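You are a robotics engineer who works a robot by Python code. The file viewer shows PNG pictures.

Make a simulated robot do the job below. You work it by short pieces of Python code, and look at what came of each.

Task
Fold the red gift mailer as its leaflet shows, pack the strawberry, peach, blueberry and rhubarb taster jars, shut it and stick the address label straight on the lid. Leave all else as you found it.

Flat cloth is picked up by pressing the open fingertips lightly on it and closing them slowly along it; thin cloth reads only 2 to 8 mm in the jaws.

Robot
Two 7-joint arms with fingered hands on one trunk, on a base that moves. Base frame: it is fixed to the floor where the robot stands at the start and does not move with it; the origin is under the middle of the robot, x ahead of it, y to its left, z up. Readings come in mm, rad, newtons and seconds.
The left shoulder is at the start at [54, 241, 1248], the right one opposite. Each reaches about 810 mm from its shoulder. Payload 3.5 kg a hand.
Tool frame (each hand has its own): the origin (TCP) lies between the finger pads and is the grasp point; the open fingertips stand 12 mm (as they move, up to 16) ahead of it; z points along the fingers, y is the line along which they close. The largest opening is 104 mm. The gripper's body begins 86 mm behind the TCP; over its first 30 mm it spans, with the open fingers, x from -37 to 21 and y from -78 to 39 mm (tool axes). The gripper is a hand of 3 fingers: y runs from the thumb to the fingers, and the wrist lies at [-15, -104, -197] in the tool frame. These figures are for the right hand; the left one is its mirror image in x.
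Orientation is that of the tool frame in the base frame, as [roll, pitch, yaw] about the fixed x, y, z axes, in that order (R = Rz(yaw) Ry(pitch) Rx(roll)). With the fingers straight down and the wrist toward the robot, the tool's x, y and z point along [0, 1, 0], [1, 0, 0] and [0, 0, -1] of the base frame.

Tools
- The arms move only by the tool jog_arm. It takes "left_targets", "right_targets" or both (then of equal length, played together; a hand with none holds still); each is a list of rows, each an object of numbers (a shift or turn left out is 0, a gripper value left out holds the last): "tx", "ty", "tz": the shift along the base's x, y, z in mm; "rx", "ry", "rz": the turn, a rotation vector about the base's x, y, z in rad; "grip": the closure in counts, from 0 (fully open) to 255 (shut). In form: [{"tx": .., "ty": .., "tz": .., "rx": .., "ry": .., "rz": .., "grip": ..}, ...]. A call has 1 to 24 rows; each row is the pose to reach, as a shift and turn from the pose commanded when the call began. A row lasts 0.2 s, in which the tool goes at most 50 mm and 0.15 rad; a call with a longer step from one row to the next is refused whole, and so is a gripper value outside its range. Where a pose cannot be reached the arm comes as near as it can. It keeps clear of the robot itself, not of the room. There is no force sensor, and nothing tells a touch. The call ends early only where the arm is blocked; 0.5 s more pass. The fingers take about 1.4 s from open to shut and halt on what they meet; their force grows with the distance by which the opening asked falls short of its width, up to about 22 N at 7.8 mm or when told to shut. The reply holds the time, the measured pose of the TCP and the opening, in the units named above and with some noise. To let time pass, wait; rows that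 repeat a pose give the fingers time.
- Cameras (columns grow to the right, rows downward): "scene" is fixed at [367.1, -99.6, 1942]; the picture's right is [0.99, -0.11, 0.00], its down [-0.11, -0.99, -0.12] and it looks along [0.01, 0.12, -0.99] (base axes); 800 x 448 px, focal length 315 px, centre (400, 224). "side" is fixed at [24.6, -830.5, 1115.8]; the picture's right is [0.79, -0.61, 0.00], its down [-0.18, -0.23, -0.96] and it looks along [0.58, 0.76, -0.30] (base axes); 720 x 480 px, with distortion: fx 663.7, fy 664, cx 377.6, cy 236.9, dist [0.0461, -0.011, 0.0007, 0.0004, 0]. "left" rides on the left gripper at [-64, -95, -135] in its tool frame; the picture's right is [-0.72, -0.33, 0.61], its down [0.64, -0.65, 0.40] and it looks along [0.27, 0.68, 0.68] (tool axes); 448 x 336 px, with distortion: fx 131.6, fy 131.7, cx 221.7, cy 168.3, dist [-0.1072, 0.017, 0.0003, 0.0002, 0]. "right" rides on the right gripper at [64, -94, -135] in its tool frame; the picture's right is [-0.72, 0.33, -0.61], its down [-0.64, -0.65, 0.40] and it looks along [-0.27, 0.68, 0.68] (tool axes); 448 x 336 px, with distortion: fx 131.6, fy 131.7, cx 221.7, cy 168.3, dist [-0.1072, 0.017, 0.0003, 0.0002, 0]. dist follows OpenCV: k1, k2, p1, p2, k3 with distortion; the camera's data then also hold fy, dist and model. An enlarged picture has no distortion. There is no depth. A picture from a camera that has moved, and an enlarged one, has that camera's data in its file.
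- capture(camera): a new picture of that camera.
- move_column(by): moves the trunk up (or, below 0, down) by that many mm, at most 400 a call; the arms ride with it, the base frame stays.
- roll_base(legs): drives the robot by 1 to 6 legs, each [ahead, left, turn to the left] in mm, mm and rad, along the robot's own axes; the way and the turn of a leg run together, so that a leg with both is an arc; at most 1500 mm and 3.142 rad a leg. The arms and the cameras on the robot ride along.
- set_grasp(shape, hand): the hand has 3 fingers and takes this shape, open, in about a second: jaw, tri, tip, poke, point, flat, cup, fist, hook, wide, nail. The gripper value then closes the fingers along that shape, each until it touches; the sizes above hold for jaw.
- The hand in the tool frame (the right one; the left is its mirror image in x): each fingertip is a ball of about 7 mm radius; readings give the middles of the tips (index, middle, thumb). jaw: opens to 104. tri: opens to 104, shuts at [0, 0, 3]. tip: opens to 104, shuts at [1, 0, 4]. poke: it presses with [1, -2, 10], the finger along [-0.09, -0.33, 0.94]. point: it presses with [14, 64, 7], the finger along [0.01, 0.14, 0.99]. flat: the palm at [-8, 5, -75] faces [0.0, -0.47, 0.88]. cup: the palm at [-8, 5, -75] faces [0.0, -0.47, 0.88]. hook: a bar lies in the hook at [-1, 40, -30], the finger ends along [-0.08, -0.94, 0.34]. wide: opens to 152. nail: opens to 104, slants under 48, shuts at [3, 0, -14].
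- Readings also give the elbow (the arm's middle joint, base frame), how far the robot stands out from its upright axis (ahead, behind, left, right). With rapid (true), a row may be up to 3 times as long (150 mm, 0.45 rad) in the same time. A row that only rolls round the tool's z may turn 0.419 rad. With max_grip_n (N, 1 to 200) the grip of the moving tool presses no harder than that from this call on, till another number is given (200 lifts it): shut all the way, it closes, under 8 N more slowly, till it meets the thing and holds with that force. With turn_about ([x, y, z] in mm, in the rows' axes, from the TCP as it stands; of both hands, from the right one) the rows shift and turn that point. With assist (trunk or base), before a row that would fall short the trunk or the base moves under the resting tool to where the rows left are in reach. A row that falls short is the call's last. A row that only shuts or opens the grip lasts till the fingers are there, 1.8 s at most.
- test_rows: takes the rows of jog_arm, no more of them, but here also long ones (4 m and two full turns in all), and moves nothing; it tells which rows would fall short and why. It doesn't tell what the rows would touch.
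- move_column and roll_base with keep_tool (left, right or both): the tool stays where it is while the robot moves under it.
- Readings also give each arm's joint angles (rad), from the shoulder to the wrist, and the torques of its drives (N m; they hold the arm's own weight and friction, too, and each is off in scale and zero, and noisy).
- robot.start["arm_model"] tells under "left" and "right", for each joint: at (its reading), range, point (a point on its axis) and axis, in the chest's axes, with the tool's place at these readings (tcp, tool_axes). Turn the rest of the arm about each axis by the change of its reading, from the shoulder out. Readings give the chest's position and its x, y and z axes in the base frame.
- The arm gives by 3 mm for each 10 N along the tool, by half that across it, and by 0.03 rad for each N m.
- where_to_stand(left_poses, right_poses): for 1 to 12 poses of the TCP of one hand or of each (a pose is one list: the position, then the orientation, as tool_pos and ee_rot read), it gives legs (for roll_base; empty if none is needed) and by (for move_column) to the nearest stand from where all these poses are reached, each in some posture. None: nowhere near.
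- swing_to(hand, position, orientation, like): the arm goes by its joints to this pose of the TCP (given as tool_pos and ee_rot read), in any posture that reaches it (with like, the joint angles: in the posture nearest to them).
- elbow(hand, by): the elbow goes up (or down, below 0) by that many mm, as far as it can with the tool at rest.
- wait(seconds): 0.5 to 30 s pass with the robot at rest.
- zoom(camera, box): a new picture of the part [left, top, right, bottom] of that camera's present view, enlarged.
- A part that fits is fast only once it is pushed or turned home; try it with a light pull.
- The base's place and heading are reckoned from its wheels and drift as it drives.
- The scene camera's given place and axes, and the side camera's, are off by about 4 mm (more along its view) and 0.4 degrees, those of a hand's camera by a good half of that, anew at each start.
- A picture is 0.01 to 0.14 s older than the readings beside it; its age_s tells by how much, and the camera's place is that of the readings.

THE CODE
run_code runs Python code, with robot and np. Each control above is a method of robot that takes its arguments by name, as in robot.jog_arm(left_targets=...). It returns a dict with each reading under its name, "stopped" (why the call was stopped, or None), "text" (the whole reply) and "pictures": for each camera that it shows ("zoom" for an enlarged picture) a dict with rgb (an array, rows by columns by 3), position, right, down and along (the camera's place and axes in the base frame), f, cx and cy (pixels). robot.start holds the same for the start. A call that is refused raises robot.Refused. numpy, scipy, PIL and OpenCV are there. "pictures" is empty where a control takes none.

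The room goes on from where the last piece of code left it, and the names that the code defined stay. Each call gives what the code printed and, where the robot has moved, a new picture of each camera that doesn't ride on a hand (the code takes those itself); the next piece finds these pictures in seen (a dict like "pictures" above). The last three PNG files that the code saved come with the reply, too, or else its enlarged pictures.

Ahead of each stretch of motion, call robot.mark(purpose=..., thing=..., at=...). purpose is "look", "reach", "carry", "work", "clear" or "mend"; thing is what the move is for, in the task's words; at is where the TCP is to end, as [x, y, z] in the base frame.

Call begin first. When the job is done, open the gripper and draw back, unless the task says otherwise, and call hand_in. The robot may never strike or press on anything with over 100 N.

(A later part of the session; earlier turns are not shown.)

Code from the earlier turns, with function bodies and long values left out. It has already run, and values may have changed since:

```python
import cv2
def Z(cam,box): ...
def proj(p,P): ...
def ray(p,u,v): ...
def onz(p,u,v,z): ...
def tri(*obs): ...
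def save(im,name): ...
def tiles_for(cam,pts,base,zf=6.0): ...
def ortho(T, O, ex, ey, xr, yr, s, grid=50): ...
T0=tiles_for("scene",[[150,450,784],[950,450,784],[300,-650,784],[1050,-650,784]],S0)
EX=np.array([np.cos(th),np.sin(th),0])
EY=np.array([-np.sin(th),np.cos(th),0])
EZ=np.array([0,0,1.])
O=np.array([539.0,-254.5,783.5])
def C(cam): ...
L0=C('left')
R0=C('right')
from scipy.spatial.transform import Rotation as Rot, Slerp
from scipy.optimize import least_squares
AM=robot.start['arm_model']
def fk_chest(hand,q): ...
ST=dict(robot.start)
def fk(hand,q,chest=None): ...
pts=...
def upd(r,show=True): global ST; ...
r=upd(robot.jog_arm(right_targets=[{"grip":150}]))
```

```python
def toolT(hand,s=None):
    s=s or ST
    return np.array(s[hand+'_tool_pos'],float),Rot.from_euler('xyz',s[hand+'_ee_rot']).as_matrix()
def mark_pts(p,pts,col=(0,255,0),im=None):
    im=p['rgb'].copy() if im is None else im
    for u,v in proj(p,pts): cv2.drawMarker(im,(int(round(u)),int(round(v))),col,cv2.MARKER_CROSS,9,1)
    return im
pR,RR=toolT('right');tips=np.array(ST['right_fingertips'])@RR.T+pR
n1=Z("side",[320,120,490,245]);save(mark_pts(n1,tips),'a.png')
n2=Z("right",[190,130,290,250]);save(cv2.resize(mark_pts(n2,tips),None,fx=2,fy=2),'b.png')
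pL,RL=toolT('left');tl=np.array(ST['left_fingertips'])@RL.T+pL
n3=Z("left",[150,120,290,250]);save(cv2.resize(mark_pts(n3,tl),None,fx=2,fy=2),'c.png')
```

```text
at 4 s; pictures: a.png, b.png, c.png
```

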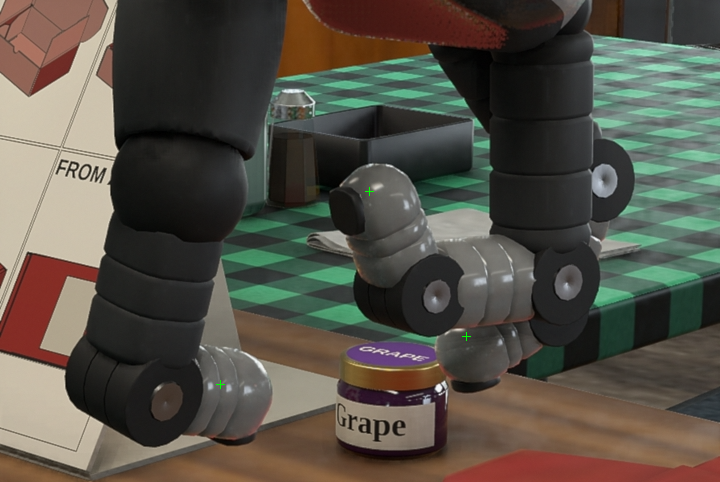

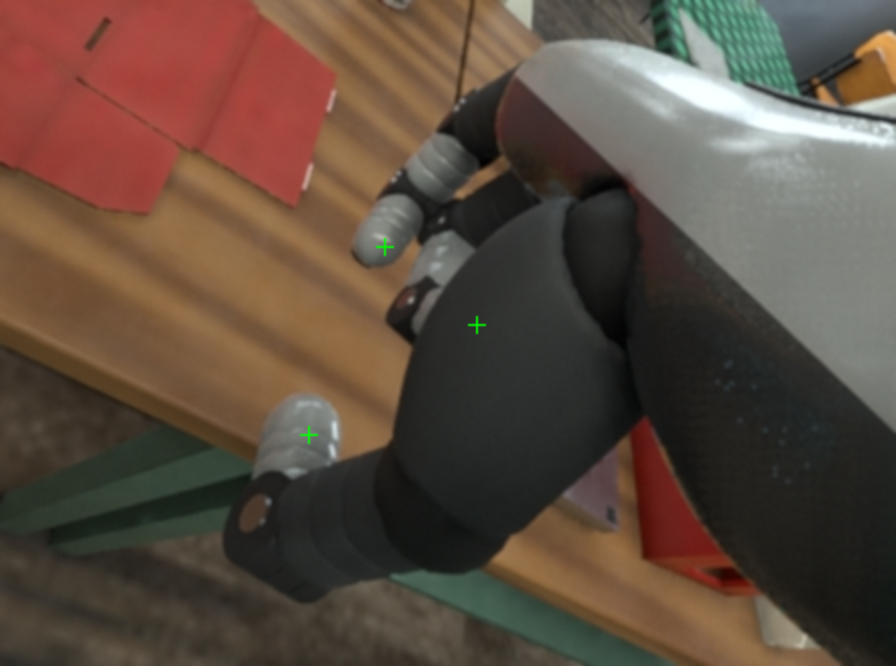

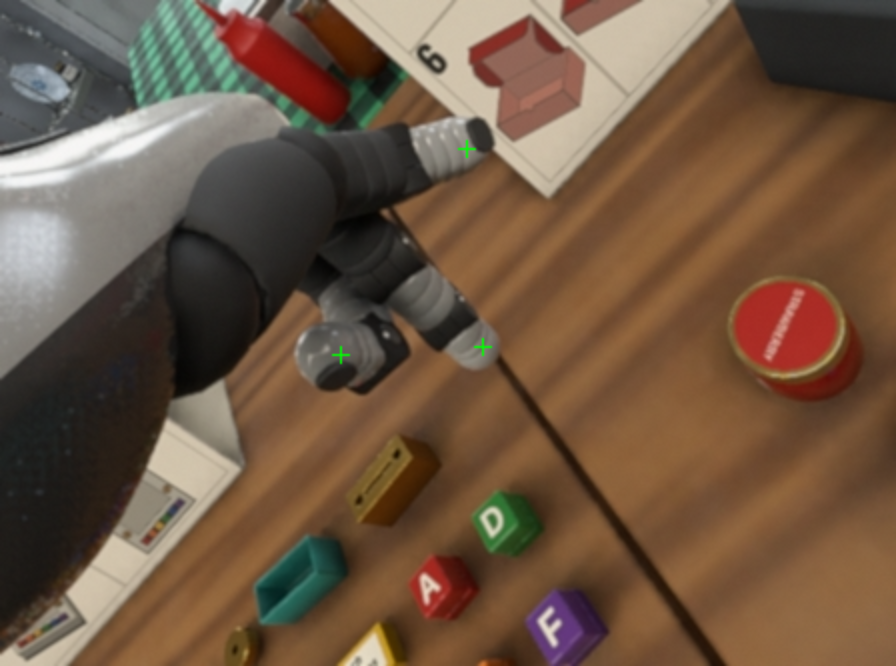

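```python
n4=Z("scene",[300,35,420,105]);save(mark_pts(n4,tl),'a.png')
n5=Z("side",[330,180,430,247]);save(mark_pts(n5,tips),'b.png')
BR=np.column_stack([EX,EY,EZ])
Rdown=np.array([[0,1,0],[1,0,0],[0,0,-1.]]).T
def ori(yaw=0,pitch=0,roll=0):
    # in blank frame; yaw about z (deg), pitch: fingers tilt toward tool +y heading (deg), roll about heading
    return Rot.from_euler('z',yaw,degrees=True).as_matrix()@Rot.from_euler('x',roll,degrees=True).as_matrix()@Rot.from_euler('y',-pitch,degrees=True).as_matrix()@Rdown
def ik(hand,p,R,chest,q0=None,w=0.02):
    m=AM[hand];rg=np.array(m['range']);q0=np.array(q0 if q0 is not None else m['at'])
    def f(q):
        pp,RR_,_=fk(hand,q,chest)
        return np.r_[(pp-p),Rot.from_matrix(RR_@R.T).as_rotvec()*300,w*(q-q0)*30]
    s=least_squares(f,np.clip(q0,rg[:,0]+.05,rg[:,1]-.05),bounds=(rg[:,0]+.03,rg[:,1]-.03))
    return s.x,np.linalg.norm(s.fun[:6])
cA0=np.array(ST['chest axes']).T
for X0,Y0,dz in[(450,0,0),(450,0,-80),(450,80,-80)]:
    ch=(np.array([-X0+35,Y0,1250-780.5+dz]),cA0)
    print(X0,Y0,dz)
    for hand,p,R,nm in[('right',[-125,-50,5],ori(0),'front'),('right',[240,-145,5],ori(90),'dust'),('right',[0,-245,5],ori(90),'side'),('right',[0,-245,5],ori(-90),'side idx'),('left',[20,20,10],ori(-60),'hold'),('right',[220,-295,30],ori(0),'rhub'),('left',[-90,670,30],ori(0),'straw'),('right',[340,0,5],ori(0),'tuck'),('right',[80,-50,300],ori(0,30),'lidtop')]:
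        q,e=ik(hand,np.array(p,float),R,ch);print('  ',nm,round(e,1),q.round(2))
```

```text
450 0 0
   front 0.0 [-0.35 -0.26 -0.45  2.02 -0.59 -1.07  0.31]
   dust 98.1 [ 1.18  0.05 -0.57  0.2   1.22 -1.11 -1.75]
   side 0.0 [ 0.47  0.31 -0.05  1.27  0.95 -1.65 -1.56]
   side idx 0.0 [ 0.36 -0.12 -0.19  1.44 -0.72 -1.82  1.64]
   hold 0.0 [ 0.39 -0.05 -0.35  1.44  0.47 -1.24 -0.72]
   rhub 0.0 [ 0.92  0.1   0.08  0.64  0.12 -0.83 -0.18]
   straw 0.0 [ 0.14  0.78  0.63  0.94  1.11 -1.12 -1.  ]
   tuck 126.3 [ 1.17 -0.23 -0.93  0.2   0.26 -0.53  0.74]
   lidtop 0.0 [ 0.45 -0.27 -0.48  2.1  -0.53 -1.42  0.26]
450 0 -80
   front 0.0 [-0.23 -0.17 -0.61  2.24 -0.59 -1.43  0.35]
   dust 75.6 [ 1.29  0.05 -0.45  0.2   1.09 -1.25 -1.68]
   side 0.0 [ 0.5   0.37 -0.06  1.5   1.05 -1.81 -1.35]
   side idx 0.0 [ 0.4  -0.19 -0.14  1.66 -0.86 -1.98  1.41]
   hold 0.0 [ 0.46 -0.02 -0.39  1.66  0.49 -1.46 -0.56]
   rhub 0.0 [ 0.89  0.13  0.03  0.97  0.14 -1.13 -0.11]
   straw 0.0 [ 0.01  0.87  0.69  1.18  1.15 -1.25 -0.78]
   tuck 100.3 [ 1.28 -0.25 -0.89  0.2   0.34 -0.64  0.65]
   lidtop 0.0 [ 0.73 -0.25 -0.5   2.11 -0.45 -1.7   0.28]
450 80 -80
   front 0.0 [-0.29 -0.08 -0.37  2.39 -0.36 -1.41  0.19]
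   dust 79.9 [ 1.29  0.16 -0.41  0.2   1.09 -1.32 -1.78]
   side 0.0 [ 0.53  0.48  0.04  1.36  1.1  -1.86 -1.52]
   side idx 0.0 [ 0.4   0.02 -0.08  1.72 -0.66 -1.98  1.36]
   hold 0.0 [ 0.51 -0.19 -0.47  1.5   0.34 -1.39 -0.5 ]
   rhub 0.0 [ 0.96  0.26  0.09  0.81  0.26 -1.07 -0.28]
   straw 0.0 [-0.17  0.75  0.7   1.6   1.07 -1.24 -0.5 ]
   tuck 80.9 [ 1.27 -0.16 -0.66  0.2   0.28 -0.63  0.46]
   lidtop 0.0 [ 0.72 -0.07 -0.33  2.25 -0.23 -1.74  0.21]
at 4 s; pictures: a.png, b.png
```

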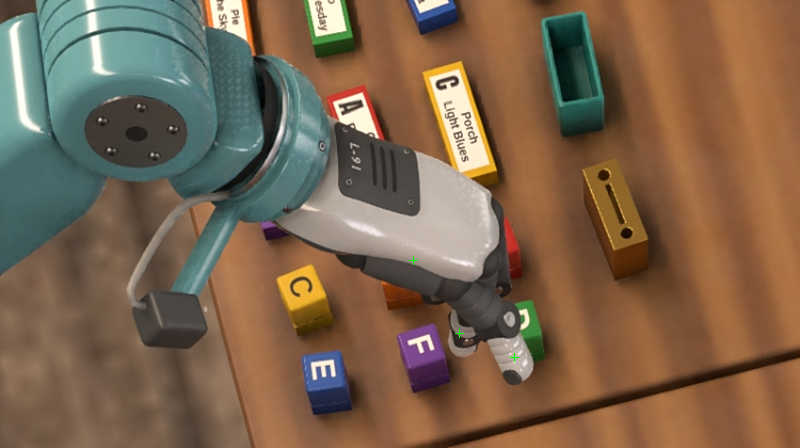

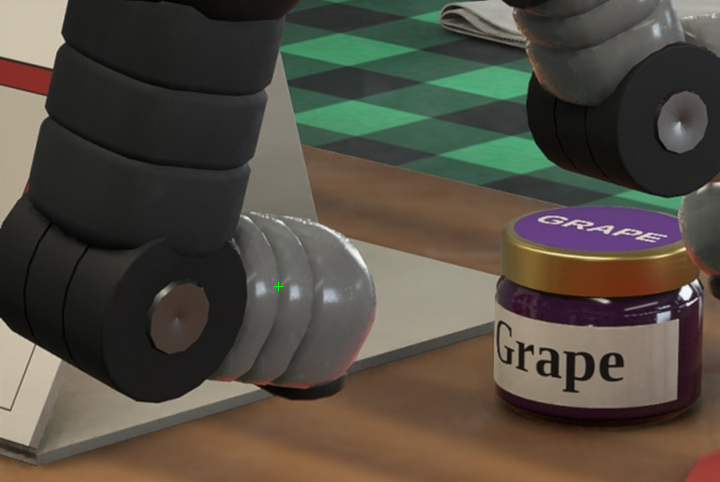

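```python
def onplane(p,u,v,P0,n):
    o,d=ray(p,u,v);return o+d*((np.array(P0)-o)@n)/(d@n)
def intool(X,hand='right',s=None):
    p,R=toolT(hand,s);return (np.array(X)-p)@R
n=RR[:,0]
for nm,uv,xo in[('ball',(304,303),0.6),('axle near',(177,316),0.6-8),('axle far',(70,285),0.6+8),('nail front',(344,390),0.6),('nail back',(272,390),0.6),('tipfront',(376,300),0.6)]:
    print(nm,intool(onplane(n5,*uv,pR+n*xo,n)).round(1))
for nm,uv,xo in[('iball',(473,352),0.7),('iaxle',(565,318),0.7-8),('inail',(452,386),0.7),('inailb',(500,383),0.7)]:
    print(nm,intool(onplane(n1,*uv,pR+n*xo,n)).round(1))
def W(p): return O+BR@(np.array(p,float)-[0,0,3.0])
def pose6(p,R): return list(map(float,W(p)))+list(map(float,Rot.from_matrix(BR@R).as_euler('xyz')))
r=robot.where_to_stand(right_poses=[pose6([-125,-60,0],ori(0)),pose6([255,-130,0],ori(15)),pose6([0,-245,0],ori(90))],left_poses=[pose6([20,20,10],ori(-60)),pose6([0,245,0],ori(-90))]);print(r['text'])
r=robot.where_to_stand(right_poses=[pose6([-125,-60,0],ori(0)),pose6([0,-245,0],ori(90))],left_poses=[pose6([20,20,10],ori(-60)),pose6([0,245,0],ori(-90))]);print(r['text'])
```

```text
ball [  0.6 -25.8 -11.9]
axle near [ -7.4 -46.  -16. ]
axle far [  8.6 -46.7 -15.4]
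nail front [  0.6 -21.1  -2.5]
nail back [  0.6 -29.6  -4.1]
tipfront [  0.6 -17.3 -10.7]
iball [  0.7  30.3 -10.3]
iaxle [ -7.3  46.1 -16. ]
inail [ 0.7 25.3 -4.5]
inailb [ 0.7 37.5 -3. ]
legs: [[150.0, -225.0, 0.0], [0.0, 0.0, 0.262]]
by: 0.0
legs: [[150.0, -225.0, 0.0], [0.0, 0.0, 0.262]]
by: 0.0
at 4 s; pictures: scene, side
```

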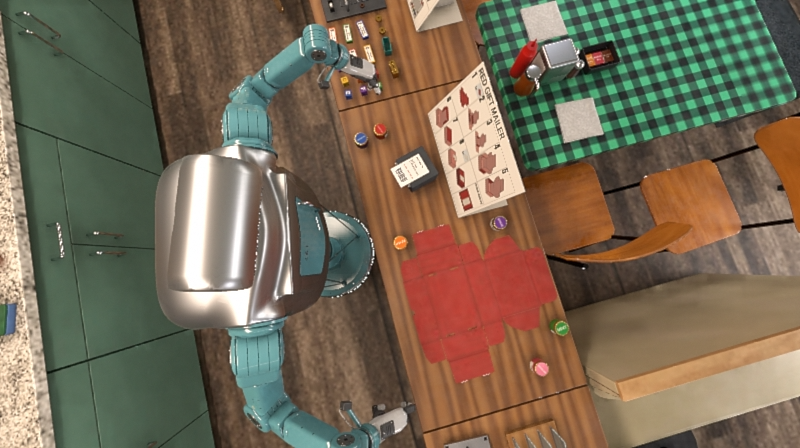

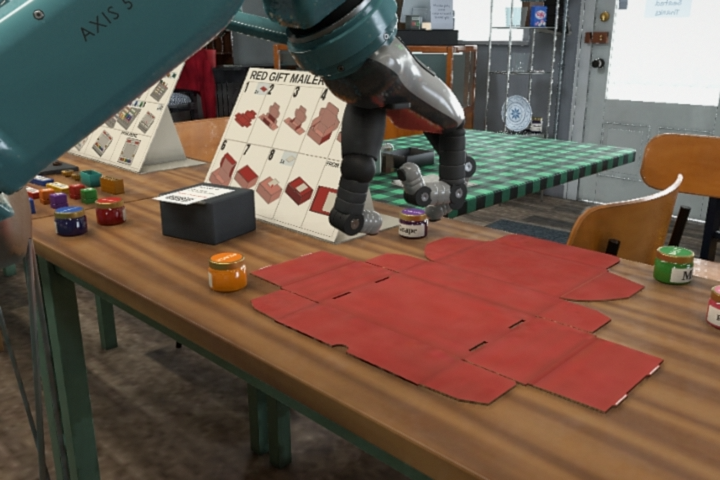

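```python
def redness(rgb):
    g=rgb.astype(np.float32)+8
    return (g[...,0]-g[...,1])/(g[...,0]+g[...,1]) - 0.8*np.abs(g[...,1]-g[...,2])/(g[...,0]+g[...,1])
im=ortho(T0,O,EX,EY,(-180,390),(-290,290),4,grid=0)
rd=cv2.GaussianBlur(redness(im),(0,0),1.0)
print(np.percentile(rd[900:1200,1000:1300],[5,50,95]),np.percentile(rd[2100:,100:300],[5,50,95]))
m=(rd>0.27).astype(np.uint8)
cs,hi=cv2.findContours(m,cv2.RETR_CCOMP,cv2.CHAIN_APPROX_NONE)
cs=sorted(cs,key=cv2.contourArea,reverse=True)
ap=cv2.approxPolyDP(cs[0],3.0,True)[:,0]
P=np.c_[390-ap[:,1]/4,290-ap[:,0]/4]
print([tuple(x) for x in P.round(1).tolist()])
for c in cs[1:9]:
    c=c[:,0];Q=np.c_[390-c[:,1]/4,290-c[:,0]/4];print(Q.min(0),Q.max(0))
CAL=[]
def grab(hand,boxes):
    out=[]
    for b in boxes:
        p=Z(hand,b);p['tool']=toolT(hand);p['hand']=hand;out.append(p)
    return out
CAL+=grab('right',[[20,30,140,120],[100,40,220,130],[110,100,230,190]])
CAL+=grab('left',[[328,0,448,90]])
save(np.vstack([np.hstack([CAL[0]['rgb'],CAL[1]['rgb']]),np.hstack([CAL[2]['rgb'],CAL[3]['rgb']])]),'a.png')
```

```text
[0.36429078 0.38649395 0.4067231 ] [0.054059   0.08597189 0.1130351 ]
[(368.2, 85.5), (363.2, 93.0), (354.2, 98.2), (346.8, 99.2), (303.5, 99.2), (301.5, 100.2), (300.2, 105.0), (294.2, 105.2), (279.5, 147.8), (272.0, 165.5), (270.5, 167.2), (261.5, 168.8), (217.0, 169.0), (201.0, 161.0), (181.5, 147.2), (170.5, 137.5), (161.5, 126.0), (155.8, 113.2), (155.2, 106.5), (153.0, 105.8), (152.0, 111.2), (149.0, 114.8), (146.0, 159.5), (134.2, 183.0), (132.5, 184.5), (83.2, 184.2), (80.0, 180.2), (78.2, 181.8), (77.5, 191.0), (72.8, 192.2), (72.8, 196.5), (71.2, 198.8), (72.8, 208.8), (72.8, 226.5), (71.0, 261.2), (69.5, 268.8), (57.5, 269.8), (53.5, 272.2), (51.5, 271.0), (29.8, 271.0), (27.8, 273.0), (25.0, 270.5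), (19.0, 269.8), (-20.5, 270.0), (-25.2, 270.8), (-27.2, 272.5), (-29.0, 271.2), (-52.0, 271.2), (-53.8, 272.5), (-56.5, 270.5), (-69.5, 269.8), (-70.8, 267.8), (-72.8, 198.5), (-73.8, 192.8), (-77.5, 191.2), (-78.2, 180.8), (-80.0, 180.0), (-85.5, 184.8), (-133.0, 184.5), (-146.2, 159.5), (-149.2, 114.0), (-151.2, 111.2), (-151.5, 11.5), (-145.2, 8.5), (-142.2, 5.5), (-140.8, 0.8), (-142.0, -5.5), (-146.2, -9.8), (-150.8, -11.0), (-151.8, -14.2), (-151.8, -112.2), (-149.5, -115.2), (-146.2, -161.0), (-133.8, -185.0), (-84.2, -185.0), (-80.8, -181.8), (-79.8, -178.8), (-80.2, -140.0), (-79.2, -134.5), (-80.5, -115.0), (-79.0, -113.0), (-76.8, -117.8), (-78.5, -129.0), (-77.8, -191.5), (-74.0, -193.0), (-71.0, -271.0), (-56.5, -271.8), (-54.0, -274.2), (-52.0, -272.2), (-29.8, -272.2), (-28.0, -274.2), (-25.0, -271.8), (21.8, -271.5), (24.8, -271.8), (27.5, -274.2), (29.2, -272.2), (52.0, -272.2), (53.2, -274.0), (56.0, -271.5), (70.0, -271.0), (73.0, -212.5), (72.2, -192.8), (75.5, -190.8), (78.5, -176.5), (79.8, -175.2), (80.2, -181.5), (84.2, -185.2), (133.2, -185.0), (145.8, -160.8), (149.0, -114.8), (152.0, -112.8), (153.2, -106.5), (155.2, -106.5), (156.2, -116.2), (161.2, -126.5), (170.5, -138.2), (183.0, -149.5), (216.5, -170.5), (270.0, -171.0), (272.0, -168.8), (294.2, -106.0), (300.5, -105.2), (303.0, -100.2), (349.5, -100.0), (356.0, -98.5), (363.8, -93.0), (368.0, -86.8), (369.8, -78.2), (369.8, 76.2)]
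[ 204.5  -289.75] [ 245.25 -267.75]
[ 24.5 106.5] [ 56.75 111.75]
[-56.75 106.5 ] [-24.75 112.  ]
[ -56.75 -112.  ] [ -24.75 -107.25]
[  24.5 -112. ] [  56.   -107.25]
[225.75 196.75] [250.75 235.  ]
[  78.25 -167.5 ] [  80.25 -140.75]
[ 75.5 113.5] [ 80.25 123.75]
at 4 s; pictures: a.png
```

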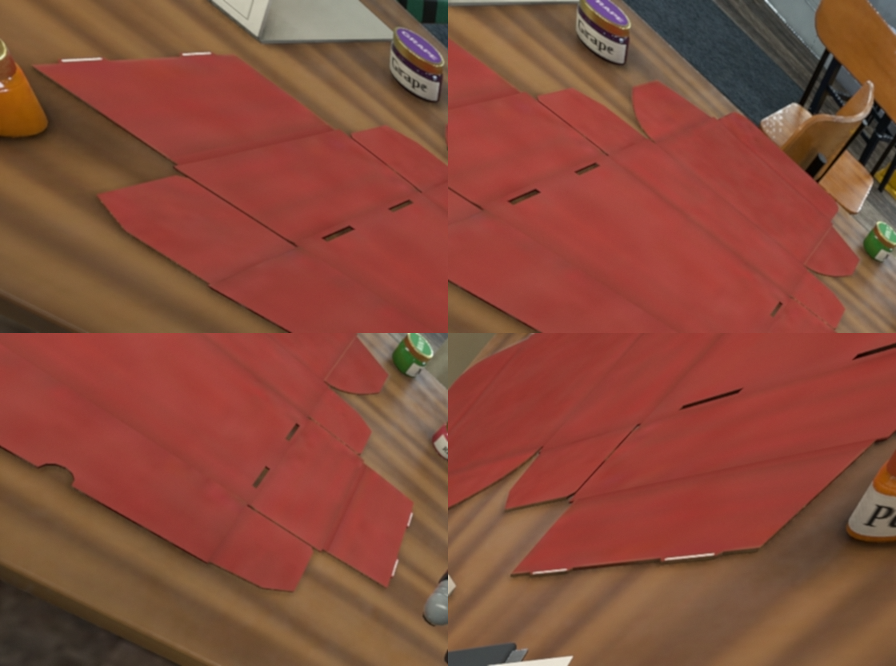

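```python
TH=3.0
def mir(P): return [(x,-y) for x,y in P][::-1]
def sym(P): return P+mir(P)
ear=[(80,112.5),(80,180.5),(84,185),(133.5,185),(146,160),(149.3,112.5)]
dust=[(155.2,105.3),(156,114.5),(161.4,126.3),(170.5,138),(182.3,148.4),(200,161),(216.7,170.3),(271,170.3),(294.2,105.3)]
inner=[(-73,198),(-70.6,271),(-56.3,271),(-54,274.3),(-27.5,274.3),(-25,271),(25,271),(27.5,274.3),(54,274.3),(56.3,271),(70.6,271),(73,198)]
PAN={'floor':(None,None,None,sym([(-76.5,115.5),(76.5,115.5)])),
 'F':('floor',(-76.5,0),(0,1),sym([(-152,112.5),(-76.5,112.5)])),
 'B':('floor',(76.5,0),(0,-1),sym([(76.5,112.5),(152,112.5)])),
 'L':('B',(152,0),(0,-1),sym([(152,105.3),(301,105.3)])),
 'T':('L',(301,0),(0,-1),sym([(301,99.7),(349,99.7),(356,98),(363.5,93),(368,86),(369.8,77)]))}
for s,n in((1,'l'),(-1,'r')):
    f=(lambda P:P) if s>0 else mir
    PAN['eF'+n]=('F',(0,s*112.5),(s,0),f([(-x,y) for x,y in ear][::-1]))
    PAN['eB'+n]=('B',(0,s*112.5),(s,0),f(ear))
    PAN['d'+n]=('L',(0,s*105.3),(s,0),f(dust))
    PAN['S'+n]=('floor',(0,s*115.5),(s,0),f([(-77.7,115.5),(-77.7,191.3),(77.7,191.3),(77.7,115.5)]))
    PAN['P'+n]=('S'+n,(0,s*191.3),(s,0),f([(-73,191.3),(-73,198),(73,198),(73,191.3)]))
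    PAN['I'+n]=('P'+n,(0,s*198),(s,0),f(inner))
def panelT(ang):
    T={}
    for k,(par,h,a,poly) in PAN.items():
        if par is None: T[k]=(np.eye(3),np.zeros(3));continue
        Rp,tp=T[par];Ri=Rot.from_rotvec(np.array([*a,0.])*np.radians(ang.get(k,0))).as_matrix();hp=np.array([*h,TH/2])
        T[k]=(Rp@Ri,Rp@(hp-Ri@hp)+tp)
    return T
def ppt(ang,k,x,y,z=TH/2):
    R,t=panelT(ang)[k];return R@np.array([x,y,z])+t
# box pose in the robot's (reckoned) frame: x,y,z(table),yaw
BOX=np.array([539.0,-254.7,780.5,np.radians(9.85)]); BOXS=BOX.copy()
def Rz(a): return Rot.from_euler('z',a).as_matrix()
def B2W(P,b=None):
    b=BOX if b is None else b;return np.array(P,float)@Rz(b[3]).T+b[:3]
def W2B(P,b=None):
    b=BOX if b is None else b;return (np.array(P,float)-b[:3])@Rz(b[3])
def overlay(p,ang,b=None,scale=1,keys=None,zs=(TH,),col=(0,255,255)):
    im=cv2.resize(p['rgb'],None,fx=scale,fy=scale,interpolation=cv2.INTER_CUBIC);T=panelT(ang)
    for k,(par,h,a,poly) in PAN.items():
        if keys and k not in keys: continue
        for z in zs:
            Q=np.array([[x,y,z] for x,y in poly]);Q=np.vstack([Q,Q[:1]])
            for A_,B_ in zip(Q[:-1],Q[1:]):
                S=B2W(np.linspace(A_,B_,max(2,int(np.linalg.norm(B_-A_)/4)))@T[k][0].T+T[k][1],b)
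                d=S-p['position'];ok=(d@p['along'])/np.linalg.norm(d,axis=1)>0.35
                if ok.any():
                    for u,v in (proj(p,S[ok])+0.5)*scale-0.5:
                        if 0<=u<im.shape[1]-1 and 0<=v<im.shape[0]-1: im[int(round(v)),int(round(u))]=col
    return im
def chain(pts):
    out=[]
    for (a,ra),(b,rb) in zip(pts[:-1],pts[1:]):
        a=np.array(a,float);b=np.array(b,float);n=max(2,int(np.linalg.norm(b-a)/6))
        for t in np.linspace(0,1,n): out.append([*(a+(b-a)*t),ra+(rb-ra)*t])
    return out
def handsph(hand,shape,w=43):
    S={'body':chain([((-15,-104,-197),50),((-15,-70,-155),42)])+chain([((-8,-48,-128),28),((-2,18,-86),24)]),
       'cam':chain([((64,-94,-135),24),((64,-94,-135),24)])+chain([((64,-94,-135),10),((20,-80,-155),10)])}
    h=w/2+7.3
    if shape=='nail':
        S['thumb']=chain([((5,-45,-100),18),((2,-h-14,-58),11),((0,-h-20,-18),8.5),((0.6,-h,-14),8)])
        S['index']=chain([((12,28,-80),10),((7,h+27,-45),9),((3,h+19,-19),8.5),((0.7,h,-14),8)])
        S['mid']=chain([((-16,28,-80),10),((-14,33,-34),9),((-11,5,-29),8.5),((-9,-4,-47),8)])
    elif shape=='poke':
        S['thumb']=chain([((10,-40,-100),18),((22,-5,-68),11),((32,24,-44),8.5),((36.5,39,-30),8)])
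        S['index']=chain([((12,28,-80),10),((6,35,-36),9),((2,22,-12),8.5),((0,12,6),8)])
        S['mid']=chain([((-16,28,-80),10),((-14,33,-34),9),((-11,5,-29),8.5),((-9,-4,-47),8)])
    else:
        S['thumb']=chain([((5,-45,-100),18),((2,-20-h*0.55,-55),11),((0,-12-h*0.85,-17),8.5),((0,-h,3),8)])
        S['index']=chain([((12,28,-80),10),((10,32+h*0.45,-40),9),((8,16+h*0.82,-15),8.5),((6,h,4),8)])
        S['mid']=chain([((-16,28,-80),10),((-14,32+h*0.45,-40),9),((-12,16+h*0.82,-15),8.5),((-11,h,4),8)])
    S={k:np.array(v) for k,v in S.items()}
    if hand=='left':
        for v in S.values(): v[:,0]*=-1
    return S
def place(S,p,R): return {k:np.c_[v[:,:3]@R.T+p,v[:,3]] for k,v in S.items()}
def polydist(poly,Q):
    P=np.array(poly,float);A_=P;B_=np.roll(P,-1,0);d=B_-A_
    t=np.clip(((Q[:,None]-A_)*d).sum(-1)/((d*d).sum(-1)+1e-9),0,1);D=np.linalg.norm(Q[:,None]-(A_+t[...,None]*d),axis=-1).min(1)
    cr=((A_[:,1]>Q[:,None,1])!=(B_[:,1]>Q[:,None,1]))&(Q[:,None,0]<A_[:,0]+d[:,0]*(Q[:,None,1]-A_[:,1])/(d[:,1]+1e-12))
    return np.where(cr.sum(1)%2==1,0,D)
def clear(S,ang,thr=10):
    T=panelT(ang);out=[]
    for nm,v in S.items():
        z=(v[:,2]-v[:,3]).min()
        if z<thr: out.append((nm,'table',round(float(z),1)))
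        for k,(R,t) in T.items():
            L=(v[:,:3]-t)@R;d=np.hypot(polydist(PAN[k][3],L[:,:2]),np.maximum(0,np.abs(L[:,2]-TH/2)-TH/2))-v[:,3]
            if d.min()<thr: out.append((nm,k,round(float(d.min()),1)))
    return out
def hh(S1,S2):
    best=(1e9,)
    for a,u in S1.items():
        for b,v in S2.items():
            d=(np.linalg.norm(u[:,None,:3]-v[None,:,:3],axis=-1)-u[:,None,3]-v[None,:,3]).min()
            if d<best[0]: best=(round(float(d)),a,b)
    return best
def at(tip,pt,R): return np.array(pt,float)-R@np.array(tip,float)
THUMB=np.array([0.6,-28.8,-14.1]);INDEX=np.array([0.7,28.5,-13.7]);POKE=np.array([0.3,12.2,6.1])
RLh=ori(-50);pLh=at(POKE,[25,45,10],RLh);SL=place(handsph('left','poke'),pLh,RLh)
for X0,Y0,dz in[(420,40,0),(420,40,-70),(420,0,-70)]:
    ch=(np.array([-X0+35,Y0,1250-780.5+dz]),cA0);print(X0,Y0,dz)
    for hand,p,R,nm in[('right',at(THUMB,[-160,-70,9],ori(15,5)),ori(15,5),'front'),('right',at(THUMB,[-40,-70,62],ori(15,5)),ori(15,5),'front end'),('right',at(INDEX,[292,-137,9],ori(0,-6)),ori(0,-6),'dust idx'),('right',at(THUMB,[180,-160,9],ori(45,5)),ori(45,5),'dust th'),('right',[0,-250,5],ori(90,5),'side'),('left',[0,250,5],ori(-90,5),'side'),('left',pLh,RLh,'hold'),('right',[220,-295,30],ori(0),'rhub'),('left',[-90,670,30],ori(0),'straw')]:
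        q,e=ik(hand,np.array(p,float),R,ch);pts=fk(hand,q,ch)[2];print('  ',nm,round(e,1),q.round(2),'wrist rel',(pts[5]-[-X0,Y0,0]).round(),hh(SL,place(handsph('right','nail'),np.array(p,float),R)) if hand=='right' else '')
```

```text
420 40 0
   front 0.0 [-0.56 -0.22 -0.21  2.18 -0.1  -0.84 -0.3 ] wrist rel [ 176. -149.  185.] (89, 'thumb', 'index')
   front end 0.0 [-0.08 -0.1  -0.26  2.07 -0.09 -1.19 -0.08] wrist rel [ 296. -149.  238.] (42, 'thumb', 'index')
   dust idx 20.6 [ 1.12 -0.06 -0.25  0.2   0.1  -0.65  0.17] wrist rel [ 576. -195.  211.] (148, 'body', 'cam')
   dust th 0.0 [ 0.83  0.03  0.11  0.65  0.62 -0.98 -1.14] wrist rel [ 546. -276.  185.] (166, 'thumb', 'cam')
   side 0.0 [ 0.38  0.39  0.06  1.28  1.08 -1.71 -1.67] wrist rel [ 435. -411.  192.] (183, 'thumb', 'index')
   side 0.0 [ 0.35  0.31 -0.07  1.42  1.05 -1.62 -1.5 ] wrist rel [435. 331. 192.] 
   hold 0.0 [ 0.25 -0.06 -0.4   1.65  0.3  -1.24 -0.48] wrist rel [381. 104. 213.] 
   rhub 0.0 [ 0.77  0.17  0.11  0.89  0.21 -0.95 -0.24] wrist rel [ 536. -350.  227.] (248, 'body', 'cam')
   straw 0.0 [-0.12  0.69  0.71  1.27  1.12 -1.12 -0.84] wrist rel [226. 645. 227.] 
420 40 -70
   front 0.0 [-0.52 -0.11 -0.35  2.41 -0.21 -1.11 -0.12] wrist rel [ 176. -149.  185.] (89, 'thumb', 'index')
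   front end 0.0 [ 0.04 -0.03 -0.33  2.25 -0.08 -1.47  0.03] wrist rel [ 296. -149.  238.] (42, 'thumb', 'index')
   dust idx 0.0 [ 1.12 -0.07 -0.06  0.43 -0.05 -0.92  0.11] wrist rel [ 599. -193.  205.] (148, 'body', 'cam')
   dust th 0.0 [ 0.78  0.07  0.    1.    0.61 -1.2  -0.91] wrist rel [ 546. -276.  185.] (166, 'thumb', 'cam')
   side 0.0 [ 0.39  0.45  0.07  1.5   1.17 -1.83 -1.47] wrist rel [ 435. -411.  192.] (183, 'thumb', 'index')
   side 0.0 [ 0.38  0.36 -0.07  1.62  1.13 -1.74 -1.3 ] wrist rel [435. 331. 192.] 
   hold 0.0 [ 0.32 -0.03 -0.44  1.83  0.32 -1.45 -0.36] wrist rel [381. 104. 213.] 
   rhub 0.0 [ 0.77  0.21  0.06  1.12  0.22 -1.18 -0.16] wrist rel [ 536. -350.  227.] (248, 'body', 'cam')
   straw 0.0 [-0.2   0.76  0.79  1.46  1.14 -1.24 -0.67] wrist rel [226. 645. 227.] 
420 0 -70
   front 0.0 [-0.5  -0.15 -0.48  2.35 -0.37 -1.1  -0.04] wrist rel [ 176. -109.  185.] (89, 'thumb', 'index')
   front end 0.0 [ 0.05 -0.11 -0.43  2.19 -0.2  -1.46  0.07] wrist rel [ 296. -109.  238.] (42, 'thumb', 'index')
   dust idx 0.7 [ 1.22 -0.14 -0.11  0.21 -0.07 -0.81  0.22] wrist rel [ 598. -153.  206.] (148, 'body', 'cam')
   dust th 0.0 [ 0.77  0.01 -0.03  1.01  0.55 -1.16 -0.84] wrist rel [ 546. -236.  185.] (166, 'thumb', 'cam')
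   side 0.0 [ 0.38  0.39  0.02  1.57  1.14 -1.8  -1.39] wrist rel [ 435. -371.  192.] (183, 'thumb', 'index')
   side 0.0 [ 0.38  0.42 -0.01  1.57  1.17 -1.77 -1.37] wrist rel [435. 371. 192.] 
   hold 0.0 [ 0.3   0.06 -0.38  1.89  0.41 -1.46 -0.39] wrist rel [381. 144. 213.] 
   rhub 0.0 [ 0.76  0.14  0.03  1.18  0.15 -1.2  -0.09] wrist rel [ 536. -310.  227.] (248, 'body', 'cam')
   straw 0.0 [-0.1   0.83  0.78  1.24  1.18 -1.25 -0.81] wrist rel [226. 685. 227.]
at 4 s; pictures: none, as the robot has not moved
```

```python
CMD={};GRIP={'left':None,'right':150}
def sync(*hs):
    for h in hs or('left','right'): CMD[h]=toolT(h)
sync()
def cur(hand):  # commanded pose in the box frame
    p,R=CMD[hand];return W2B(p),Rz(BOX[3]).T@R
def meas(hand):
    p,R=toolT(hand);return W2B(p),Rz(BOX[3]).T@R
def seg(hand,wps,v=40,w=0.13,start=None):
    """wps: (p,R[,grip[,step]]) in box frame -> rows (p,R,grip)"""
    p0,R0=start if start else cur(hand);rows=[]
    for wp in wps:
        p1=np.array(wp[0],float);R1=wp[1] if wp[1] is not None else R0;g=wp[2] if len(wp)>2 else None;vv=wp[3] if len(wp)>3 else v
        rv=Rot.from_matrix(R1@R0.T).as_rotvec();n=max(1,int(np.ceil(max(np.linalg.norm(p1-p0)/vv,np.linalg.norm(rv)/w)-1e-6)))
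        for i in range(1,n+1): rows.append((p0+(p1-p0)*i/n,Rot.from_rotvec(rv*i/n).as_matrix()@R0,g))
        p0,R0=p1,R1
    return rows
def stretch(hand,rows,n):
    if len(rows)>=n: return rows
    full=[(*cur(hand),None)]+rows;out=[]
    for i in range(1,n+1):
        s=i*len(rows)/n;k=min(int(np.ceil(s-1e-9)),len(rows));f=s-(k-1);a,b=full[k-1],full[k]
        out.append((a[0]+(b[0]-a[0])*f,Rot.from_rotvec(Rot.from_matrix(b[1]@a[1].T).as_rotvec()*f).as_matrix()@a[1],b[2]))
    return out
def todict(hand,rows):
    p0,R0=CMD[hand];out=[]
    for p,R,g in rows:
        d=B2W(p)-p0;rv=Rot.from_matrix(Rz(BOX[3])@R@R0.T).as_rotvec()
        o=dict(zip(('tx','ty','tz','rx','ry','rz'),map(float,np.r_[d,rv])))
        if g is not None:o['grip']=float(g)
        out.append(o)
    return out
def err(h):
    p,R=meas(h);pc,Rc=cur(h);return (p-pc).round(1),np.degrees(Rot.from_matrix(R@Rc.T).as_rotvec()).round(1)
def report(hs=('left','right')):
    for h in hs: print(h,'tcp',meas(h)[0].round(1),'err',*err(h),'w',ST[h+'_gripper_width'],'tips',ST[h+'_fingertips'],'tq',ST[h+'_joint torques'])
def run(left=None,right=None,test=False,quiet=False,pad=False,**kw):
    H={h:r for h,r in(('left',left),('right',right)) if r}
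    n=max(len(r) for r in H.values())
    H={h:(r+[r[-1]]*(n-len(r)) if pad else stretch(h,r,n)) for h,r in H.items()}
    if test:
        idx=np.unique(np.linspace(0,n-1,min(n,24)).round().astype(int))
        r=robot.test_rows(**{h+'_targets':todict(h,[H[h][i] for i in idx]) for h in H});print(r['text']);return r
    k=int(np.ceil(n/24));m=int(np.ceil(n/k))
    for i in range(0,n,m):
        r=robot.jog_arm(**{h+'_targets':todict(h,H[h][i:i+m]) for h in H},**kw);upd(r,False)
        for h in H:
            p,R,g=H[h][i:i+m][-1];CMD[h]=(B2W(p),Rz(BOX[3])@R)
        extra=[l for l in r['text'].split('\n') if not l.startswith(('left_','right_','t:','trunk travel','robot x','stands out','chest','left joints allow','right joints allow'))]
        if extra: print('NOTE',extra)
        if r['stopped']: print('STOPPED',r['stopped']);report(H);sync(*H);return r
    if not quiet: print('t',ST['t']);report(H)
    return r
def mk(purpose,thing,p): robot.mark(purpose=purpose,thing=thing,at=[float(x) for x in B2W(p).round()])
def tipsB(h):
    p,R=meas(h);return np.array(ST[h+'_fingertips'])@R.T+p
def leg_to(x,y,a):
    x0,y0,a0=ST['robot x, y, heading'];d=Rz(-a0)[:2,:2]@[x-x0,y-y0];t=a-a0
    V=np.eye(2) if abs(t)<1e-6 else np.array([[np.sin(t),-(1-np.cos(t))],[1-np.cos(t),np.sin(t)]])/t
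    u=np.linalg.solve(V,d);return [float(u[0]),float(u[1]),float(t)]
tgt=B2W([-425,40,0]);x0,y0,a0=ST['robot x, y, heading']
def pre(p,R):  # pose now that becomes (p,R) in the box frame after the drive
    Rr=Rz(a0-BOX[3]);pw=Rr@(B2W(p)-[tgt[0],tgt[1],0])+[x0,y0,0];return W2B(pw),Rz(BOX[3]).T@Rr@Rz(BOX[3])@R
rr=seg('right',[pre([-110,-110,160],ori(15,5))]);ll=seg('left',[pre([0,100,170],ori(-50))])
run(left=ll,right=rr,test=True)
mk('reach','red gift mailer',[-110,-110,100])
r=run(left=ll,right=rr)
```

```text
right hand would fall short: row 4, 5, 6, 7, 8, 9, 10, 11 (row 4: joint 4 at its end (1 is at the shoulder); short by 11.0 mm and 0.0 rad; the last pose is in reach with the trunk moved by 50.0 mm; with assist the robot looks for a place from which the rows are in reach)
left fingertips at the last pose, as now bent (base frame): [[432.0, 53.0, 945.0], [429.0, 71.0, 998.0], [422.0, 9.0, 981.0]]
right fingertips at the last pose, as now bent (base frame): [[339.0, -141.0, 957.0], [308.0, -160.0, 987.0], [284.0, -156.0, 953.0]]
NOTE ['right hand out of reach, approached as far as the arm can: row 4 (row 4: joint 4 at its end (1 is at the shoulder); short by 10.0 mm and 0.0 rad)']
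t 5.7
left tcp [-81.8 603.5 192.2] err [-21.9 272.4  22.2] [ 0.1 -0.  31.7] w 0.0 tips [[0.3, 12.2, 6.1], [8.4, -4.3, -46.7], [-36.5, 39.3, -29.8]] tq [5.35, 5.61, 2.5, 3.02, -0.08, 0.46, 0.07]
right tcp [-246.   -78.7  185.2] err [ -42.2 -221.4   25.2] [  0.4   3.5 -10.1] w 43.4 tips [[0.7, 28.5, -13.7], [-9.1, -3.7, -46.6], [0.6, -28.8, -14.1]] tq [1.1, 5.67, 3.04, 3.04, 0.13, 0.64, 0.04]
at 6 s; pictures: scene, side
```

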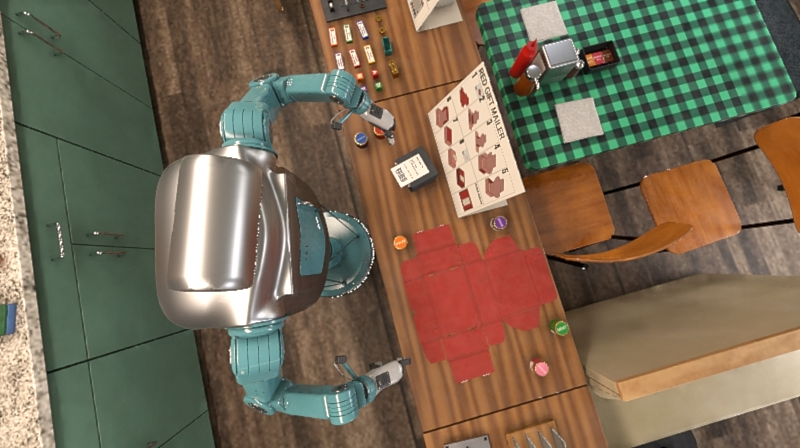

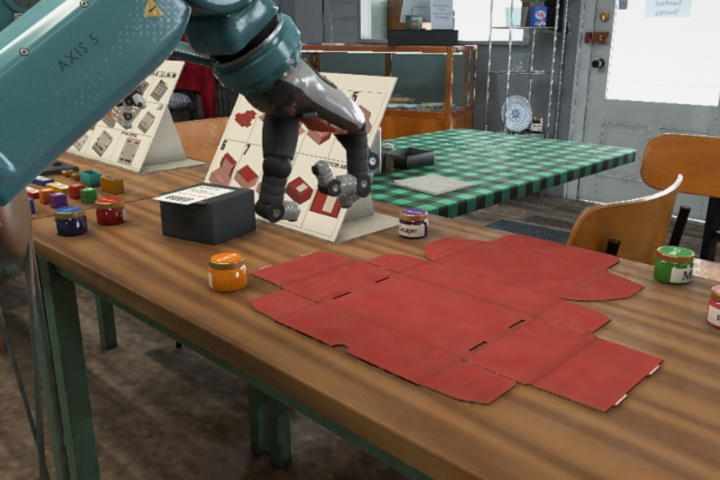

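```python
sync()
def run(left=None,right=None,test=False,quiet=False,pad=False,check=True,**kw):
    H={h:r for h,r in(('left',left),('right',right)) if r}
    n=max(len(r) for r in H.values())
    H={h:(r+[r[-1]]*(n-len(r)) if pad else stretch(h,r,n)) for h,r in H.items()}
    if test or check:
        idx=np.unique(np.linspace(0,n-1,min(n,24)).round().astype(int))
        r=robot.test_rows(**{h+'_targets':todict(h,[H[h][i] for i in idx]) for h in H})
        bad='short' in r['text']
        if test: print(r['text'].split('left fingertips')[0].split('right fingertips')[0]);return not bad
        if bad: raise RuntimeError('NOT RUN: '+r['text'])
    k=int(np.ceil(n/24));m=int(np.ceil(n/k))
    for i in range(0,n,m):
        r=robot.jog_arm(**{h+'_targets':todict(h,H[h][i:i+m]) for h in H},**kw);upd(r,False)
        for h in H:
            p,R,g=H[h][i:i+m][-1];CMD[h]=(B2W(p),Rz(BOX[3])@R)
        extra=[l for l in r['text'].split('\n') if not l.startswith(('left_','right_','t:','trunk travel','robot x','stands out','chest','left joints allow','right joints allow'))]
        if extra: print('NOTE',extra)
        if r['stopped'] or any('out of reach' in l or 'short by' in l for l in extra):
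            report(H);sync(*H);raise RuntimeError('STOPPED '+str(r['stopped']))
    if not quiet: print('t',ST['t']);report(H)
    return r
leg=leg_to(tgt[0],tgt[1],BOX[3]);print(leg)
mk('reach','red gift mailer',[-110,-110,100])
r=upd(robot.roll_base(legs=[leg]));print(r['text']);sync()
```

```text
[89.5491883166838, -297.64312087000405, 0.16991493132144145]
t 8.4 stopped None
t: 8.4
left_tool_pos: [413.4, 98.5, 972.8]
left_ee_rot: [-3.141, -0.002, 1.423]
left_gripper_width: 0.0
left_shape: poke
left_fingertips: [[0.3, 12.2, 6.1], [8.4, -4.3, -46.7], [-36.5, 39.3, -29.8]]
left_joint angles: [-0.141, 0.773, 0.326, 2.423, 0.916, -1.478, 0.117]
left_joint torques: [5.3, 5.27, 2.72, 3.31, 0.0, 0.49, -0.01]
left_elbow: [66.4, 175.6, 1038.9]
right_tool_pos: [484.4, -600.2, 966.4]
right_ee_rot: [3.116, -0.008, 1.828]
right_gripper_width: 43.4
right_shape: nail
right_fingertips: [[0.7, 28.5, -13.7], [-9.1, -3.7, -46.6], [0.6, -28.8, -14.1]]
right_joint angles: [-0.347, 0.525, 0.648, 2.512, 0.862, -1.532, 0.031]
right_joint torques: [1.35, 5.8, 2.82, 3.0, 0.13, 0.55, 0.08]
right_elbow: [151.4, -691.8, 1009.3]
trunk travel left (down, up): [-344.0, 410.0]
robot x, y, heading: [117.6, -284.8, 0.171]
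stands out: [404.0, 240.0, 533.0, 480.0]
chest position: [148.6, -279.2, 1250.2]
chest axes: [[0.9812, 0.1685, -0.0946], [-0.1692, 0.9856, 0.0002], [0.0933, 0.0158, 0.9955]]
at 8 s; pictures: scene, side
```

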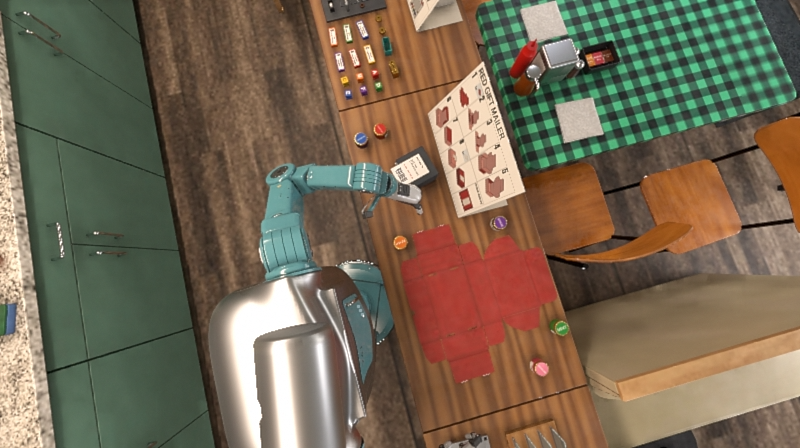

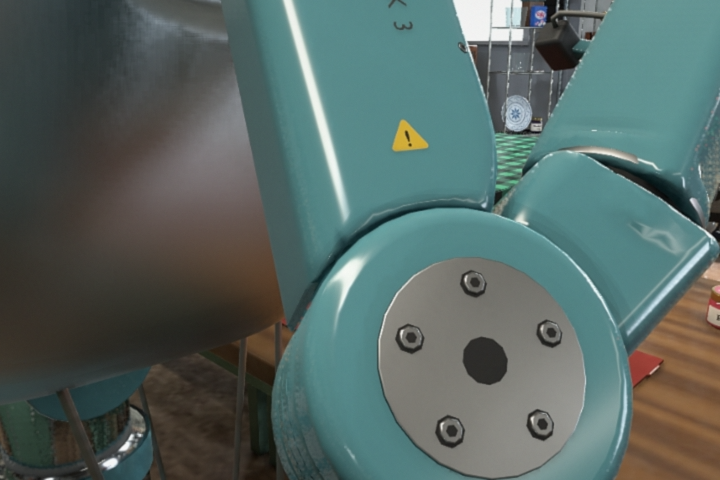

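```python
def look(hand,P,half=35):
    """zoom of a hand camera round box-frame point P, half = half width in raw px"""
    p=C(hand);u,v=proj(p,B2W(P))[0];hw,hv=half,half*0.75
    u=np.clip(u,hw,448-hw);v=np.clip(v,hv,336-hv)
    z=Z(hand,[int(u-hw),int(v-hv),int(u+hw),int(v+hv)]);z['tool']=toolT(hand);z['hand']=hand;return z
def sheet(ims,name,cols=3,scale=1):
    ims=[i['rgb'] if isinstance(i,dict) else i for i in ims]
    h=max(i.shape[0] for i in ims);w=max(i.shape[1] for i in ims);rows=int(np.ceil(len(ims)/cols))
    out=np.zeros((h*rows,w*cols,3),np.uint8)
    for k,i in enumerate(ims): out[(k//cols)*h:(k//cols)*h+i.shape[0],(k%cols)*w:(k%cols)*w+i.shape[1]]=i
    if scale!=1: out=cv2.resize(out,None,fx=scale,fy=scale,interpolation=cv2.INTER_CUBIC)
    save(out,name)
for c in CAL:c['st']=0
new=[look('right',P,55) for P in([-110,-140,3],[0,-220,3],[-100,100,3],[220,-100,3])]+[look('left',P,55) for P in([-50,200,3],[150,150,3])]
for c in new:c['st']=1
CAL+=new
sheet([overlay(c,{}) for c in new],'a.png')
RLh=ori(-50);RF=ori(15,5)
ll=seg('left',[(at(POKE,[25,45,70],RLh),RLh)]);rr=seg('right',[([-120,-210,110],ori(10,3)),(at(THUMB,[-170,-70,45],RF),RF)])
mk('reach','red gift mailer',rr[-1][0])
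r=run(left=ll,right=rr)
new=[look('right',P,55) for P in([-150,-20,3],[-110,140,3],[60,0,3])]+[look('left',P,55) for P in([-110,-100,3],[100,-150,3],[220,100,3])]
for c in new:c['st']=1
CAL+=new
sheet([overlay(c,{}) for c in new],'b.png')
```

```text
Traceback (most recent call last):
  File "code18", line 22, in <module>
    r=run(left=ll,right=rr)
  File "code17", line 12, in run
    if bad: raise RuntimeError('NOT RUN: '+r['text'])
            ^^^^^^^^^^^^^^^^^^^^^^^^^^^^^^^^^^^^^^^^^
RuntimeError: NOT RUN: right hand would fall short: row 1, 2, 3, 4, 5, 6, 7, 8, 9 (row 1: joint 4 at its end (1 is at the shoulder); short by 32.0 mm and 0.017 rad; another posture of the arm reaches the last pose; with assist the robot looks for a place from which the rows are in reach)
left fingertips at the last pose, as now bent (base frame): [[555.0, -207.0, 851.0], [548.0, -190.0, 904.0], [552.0, -252.0, 887.0]]
right fingertips at the last pose, as now bent (base frame): [[435.0, -329.0, 830.0], [408.0, -352.0, 860.0], [383.0, -353.0, 826.0]]
at 8 s; pictures: scene, side, a.png
```

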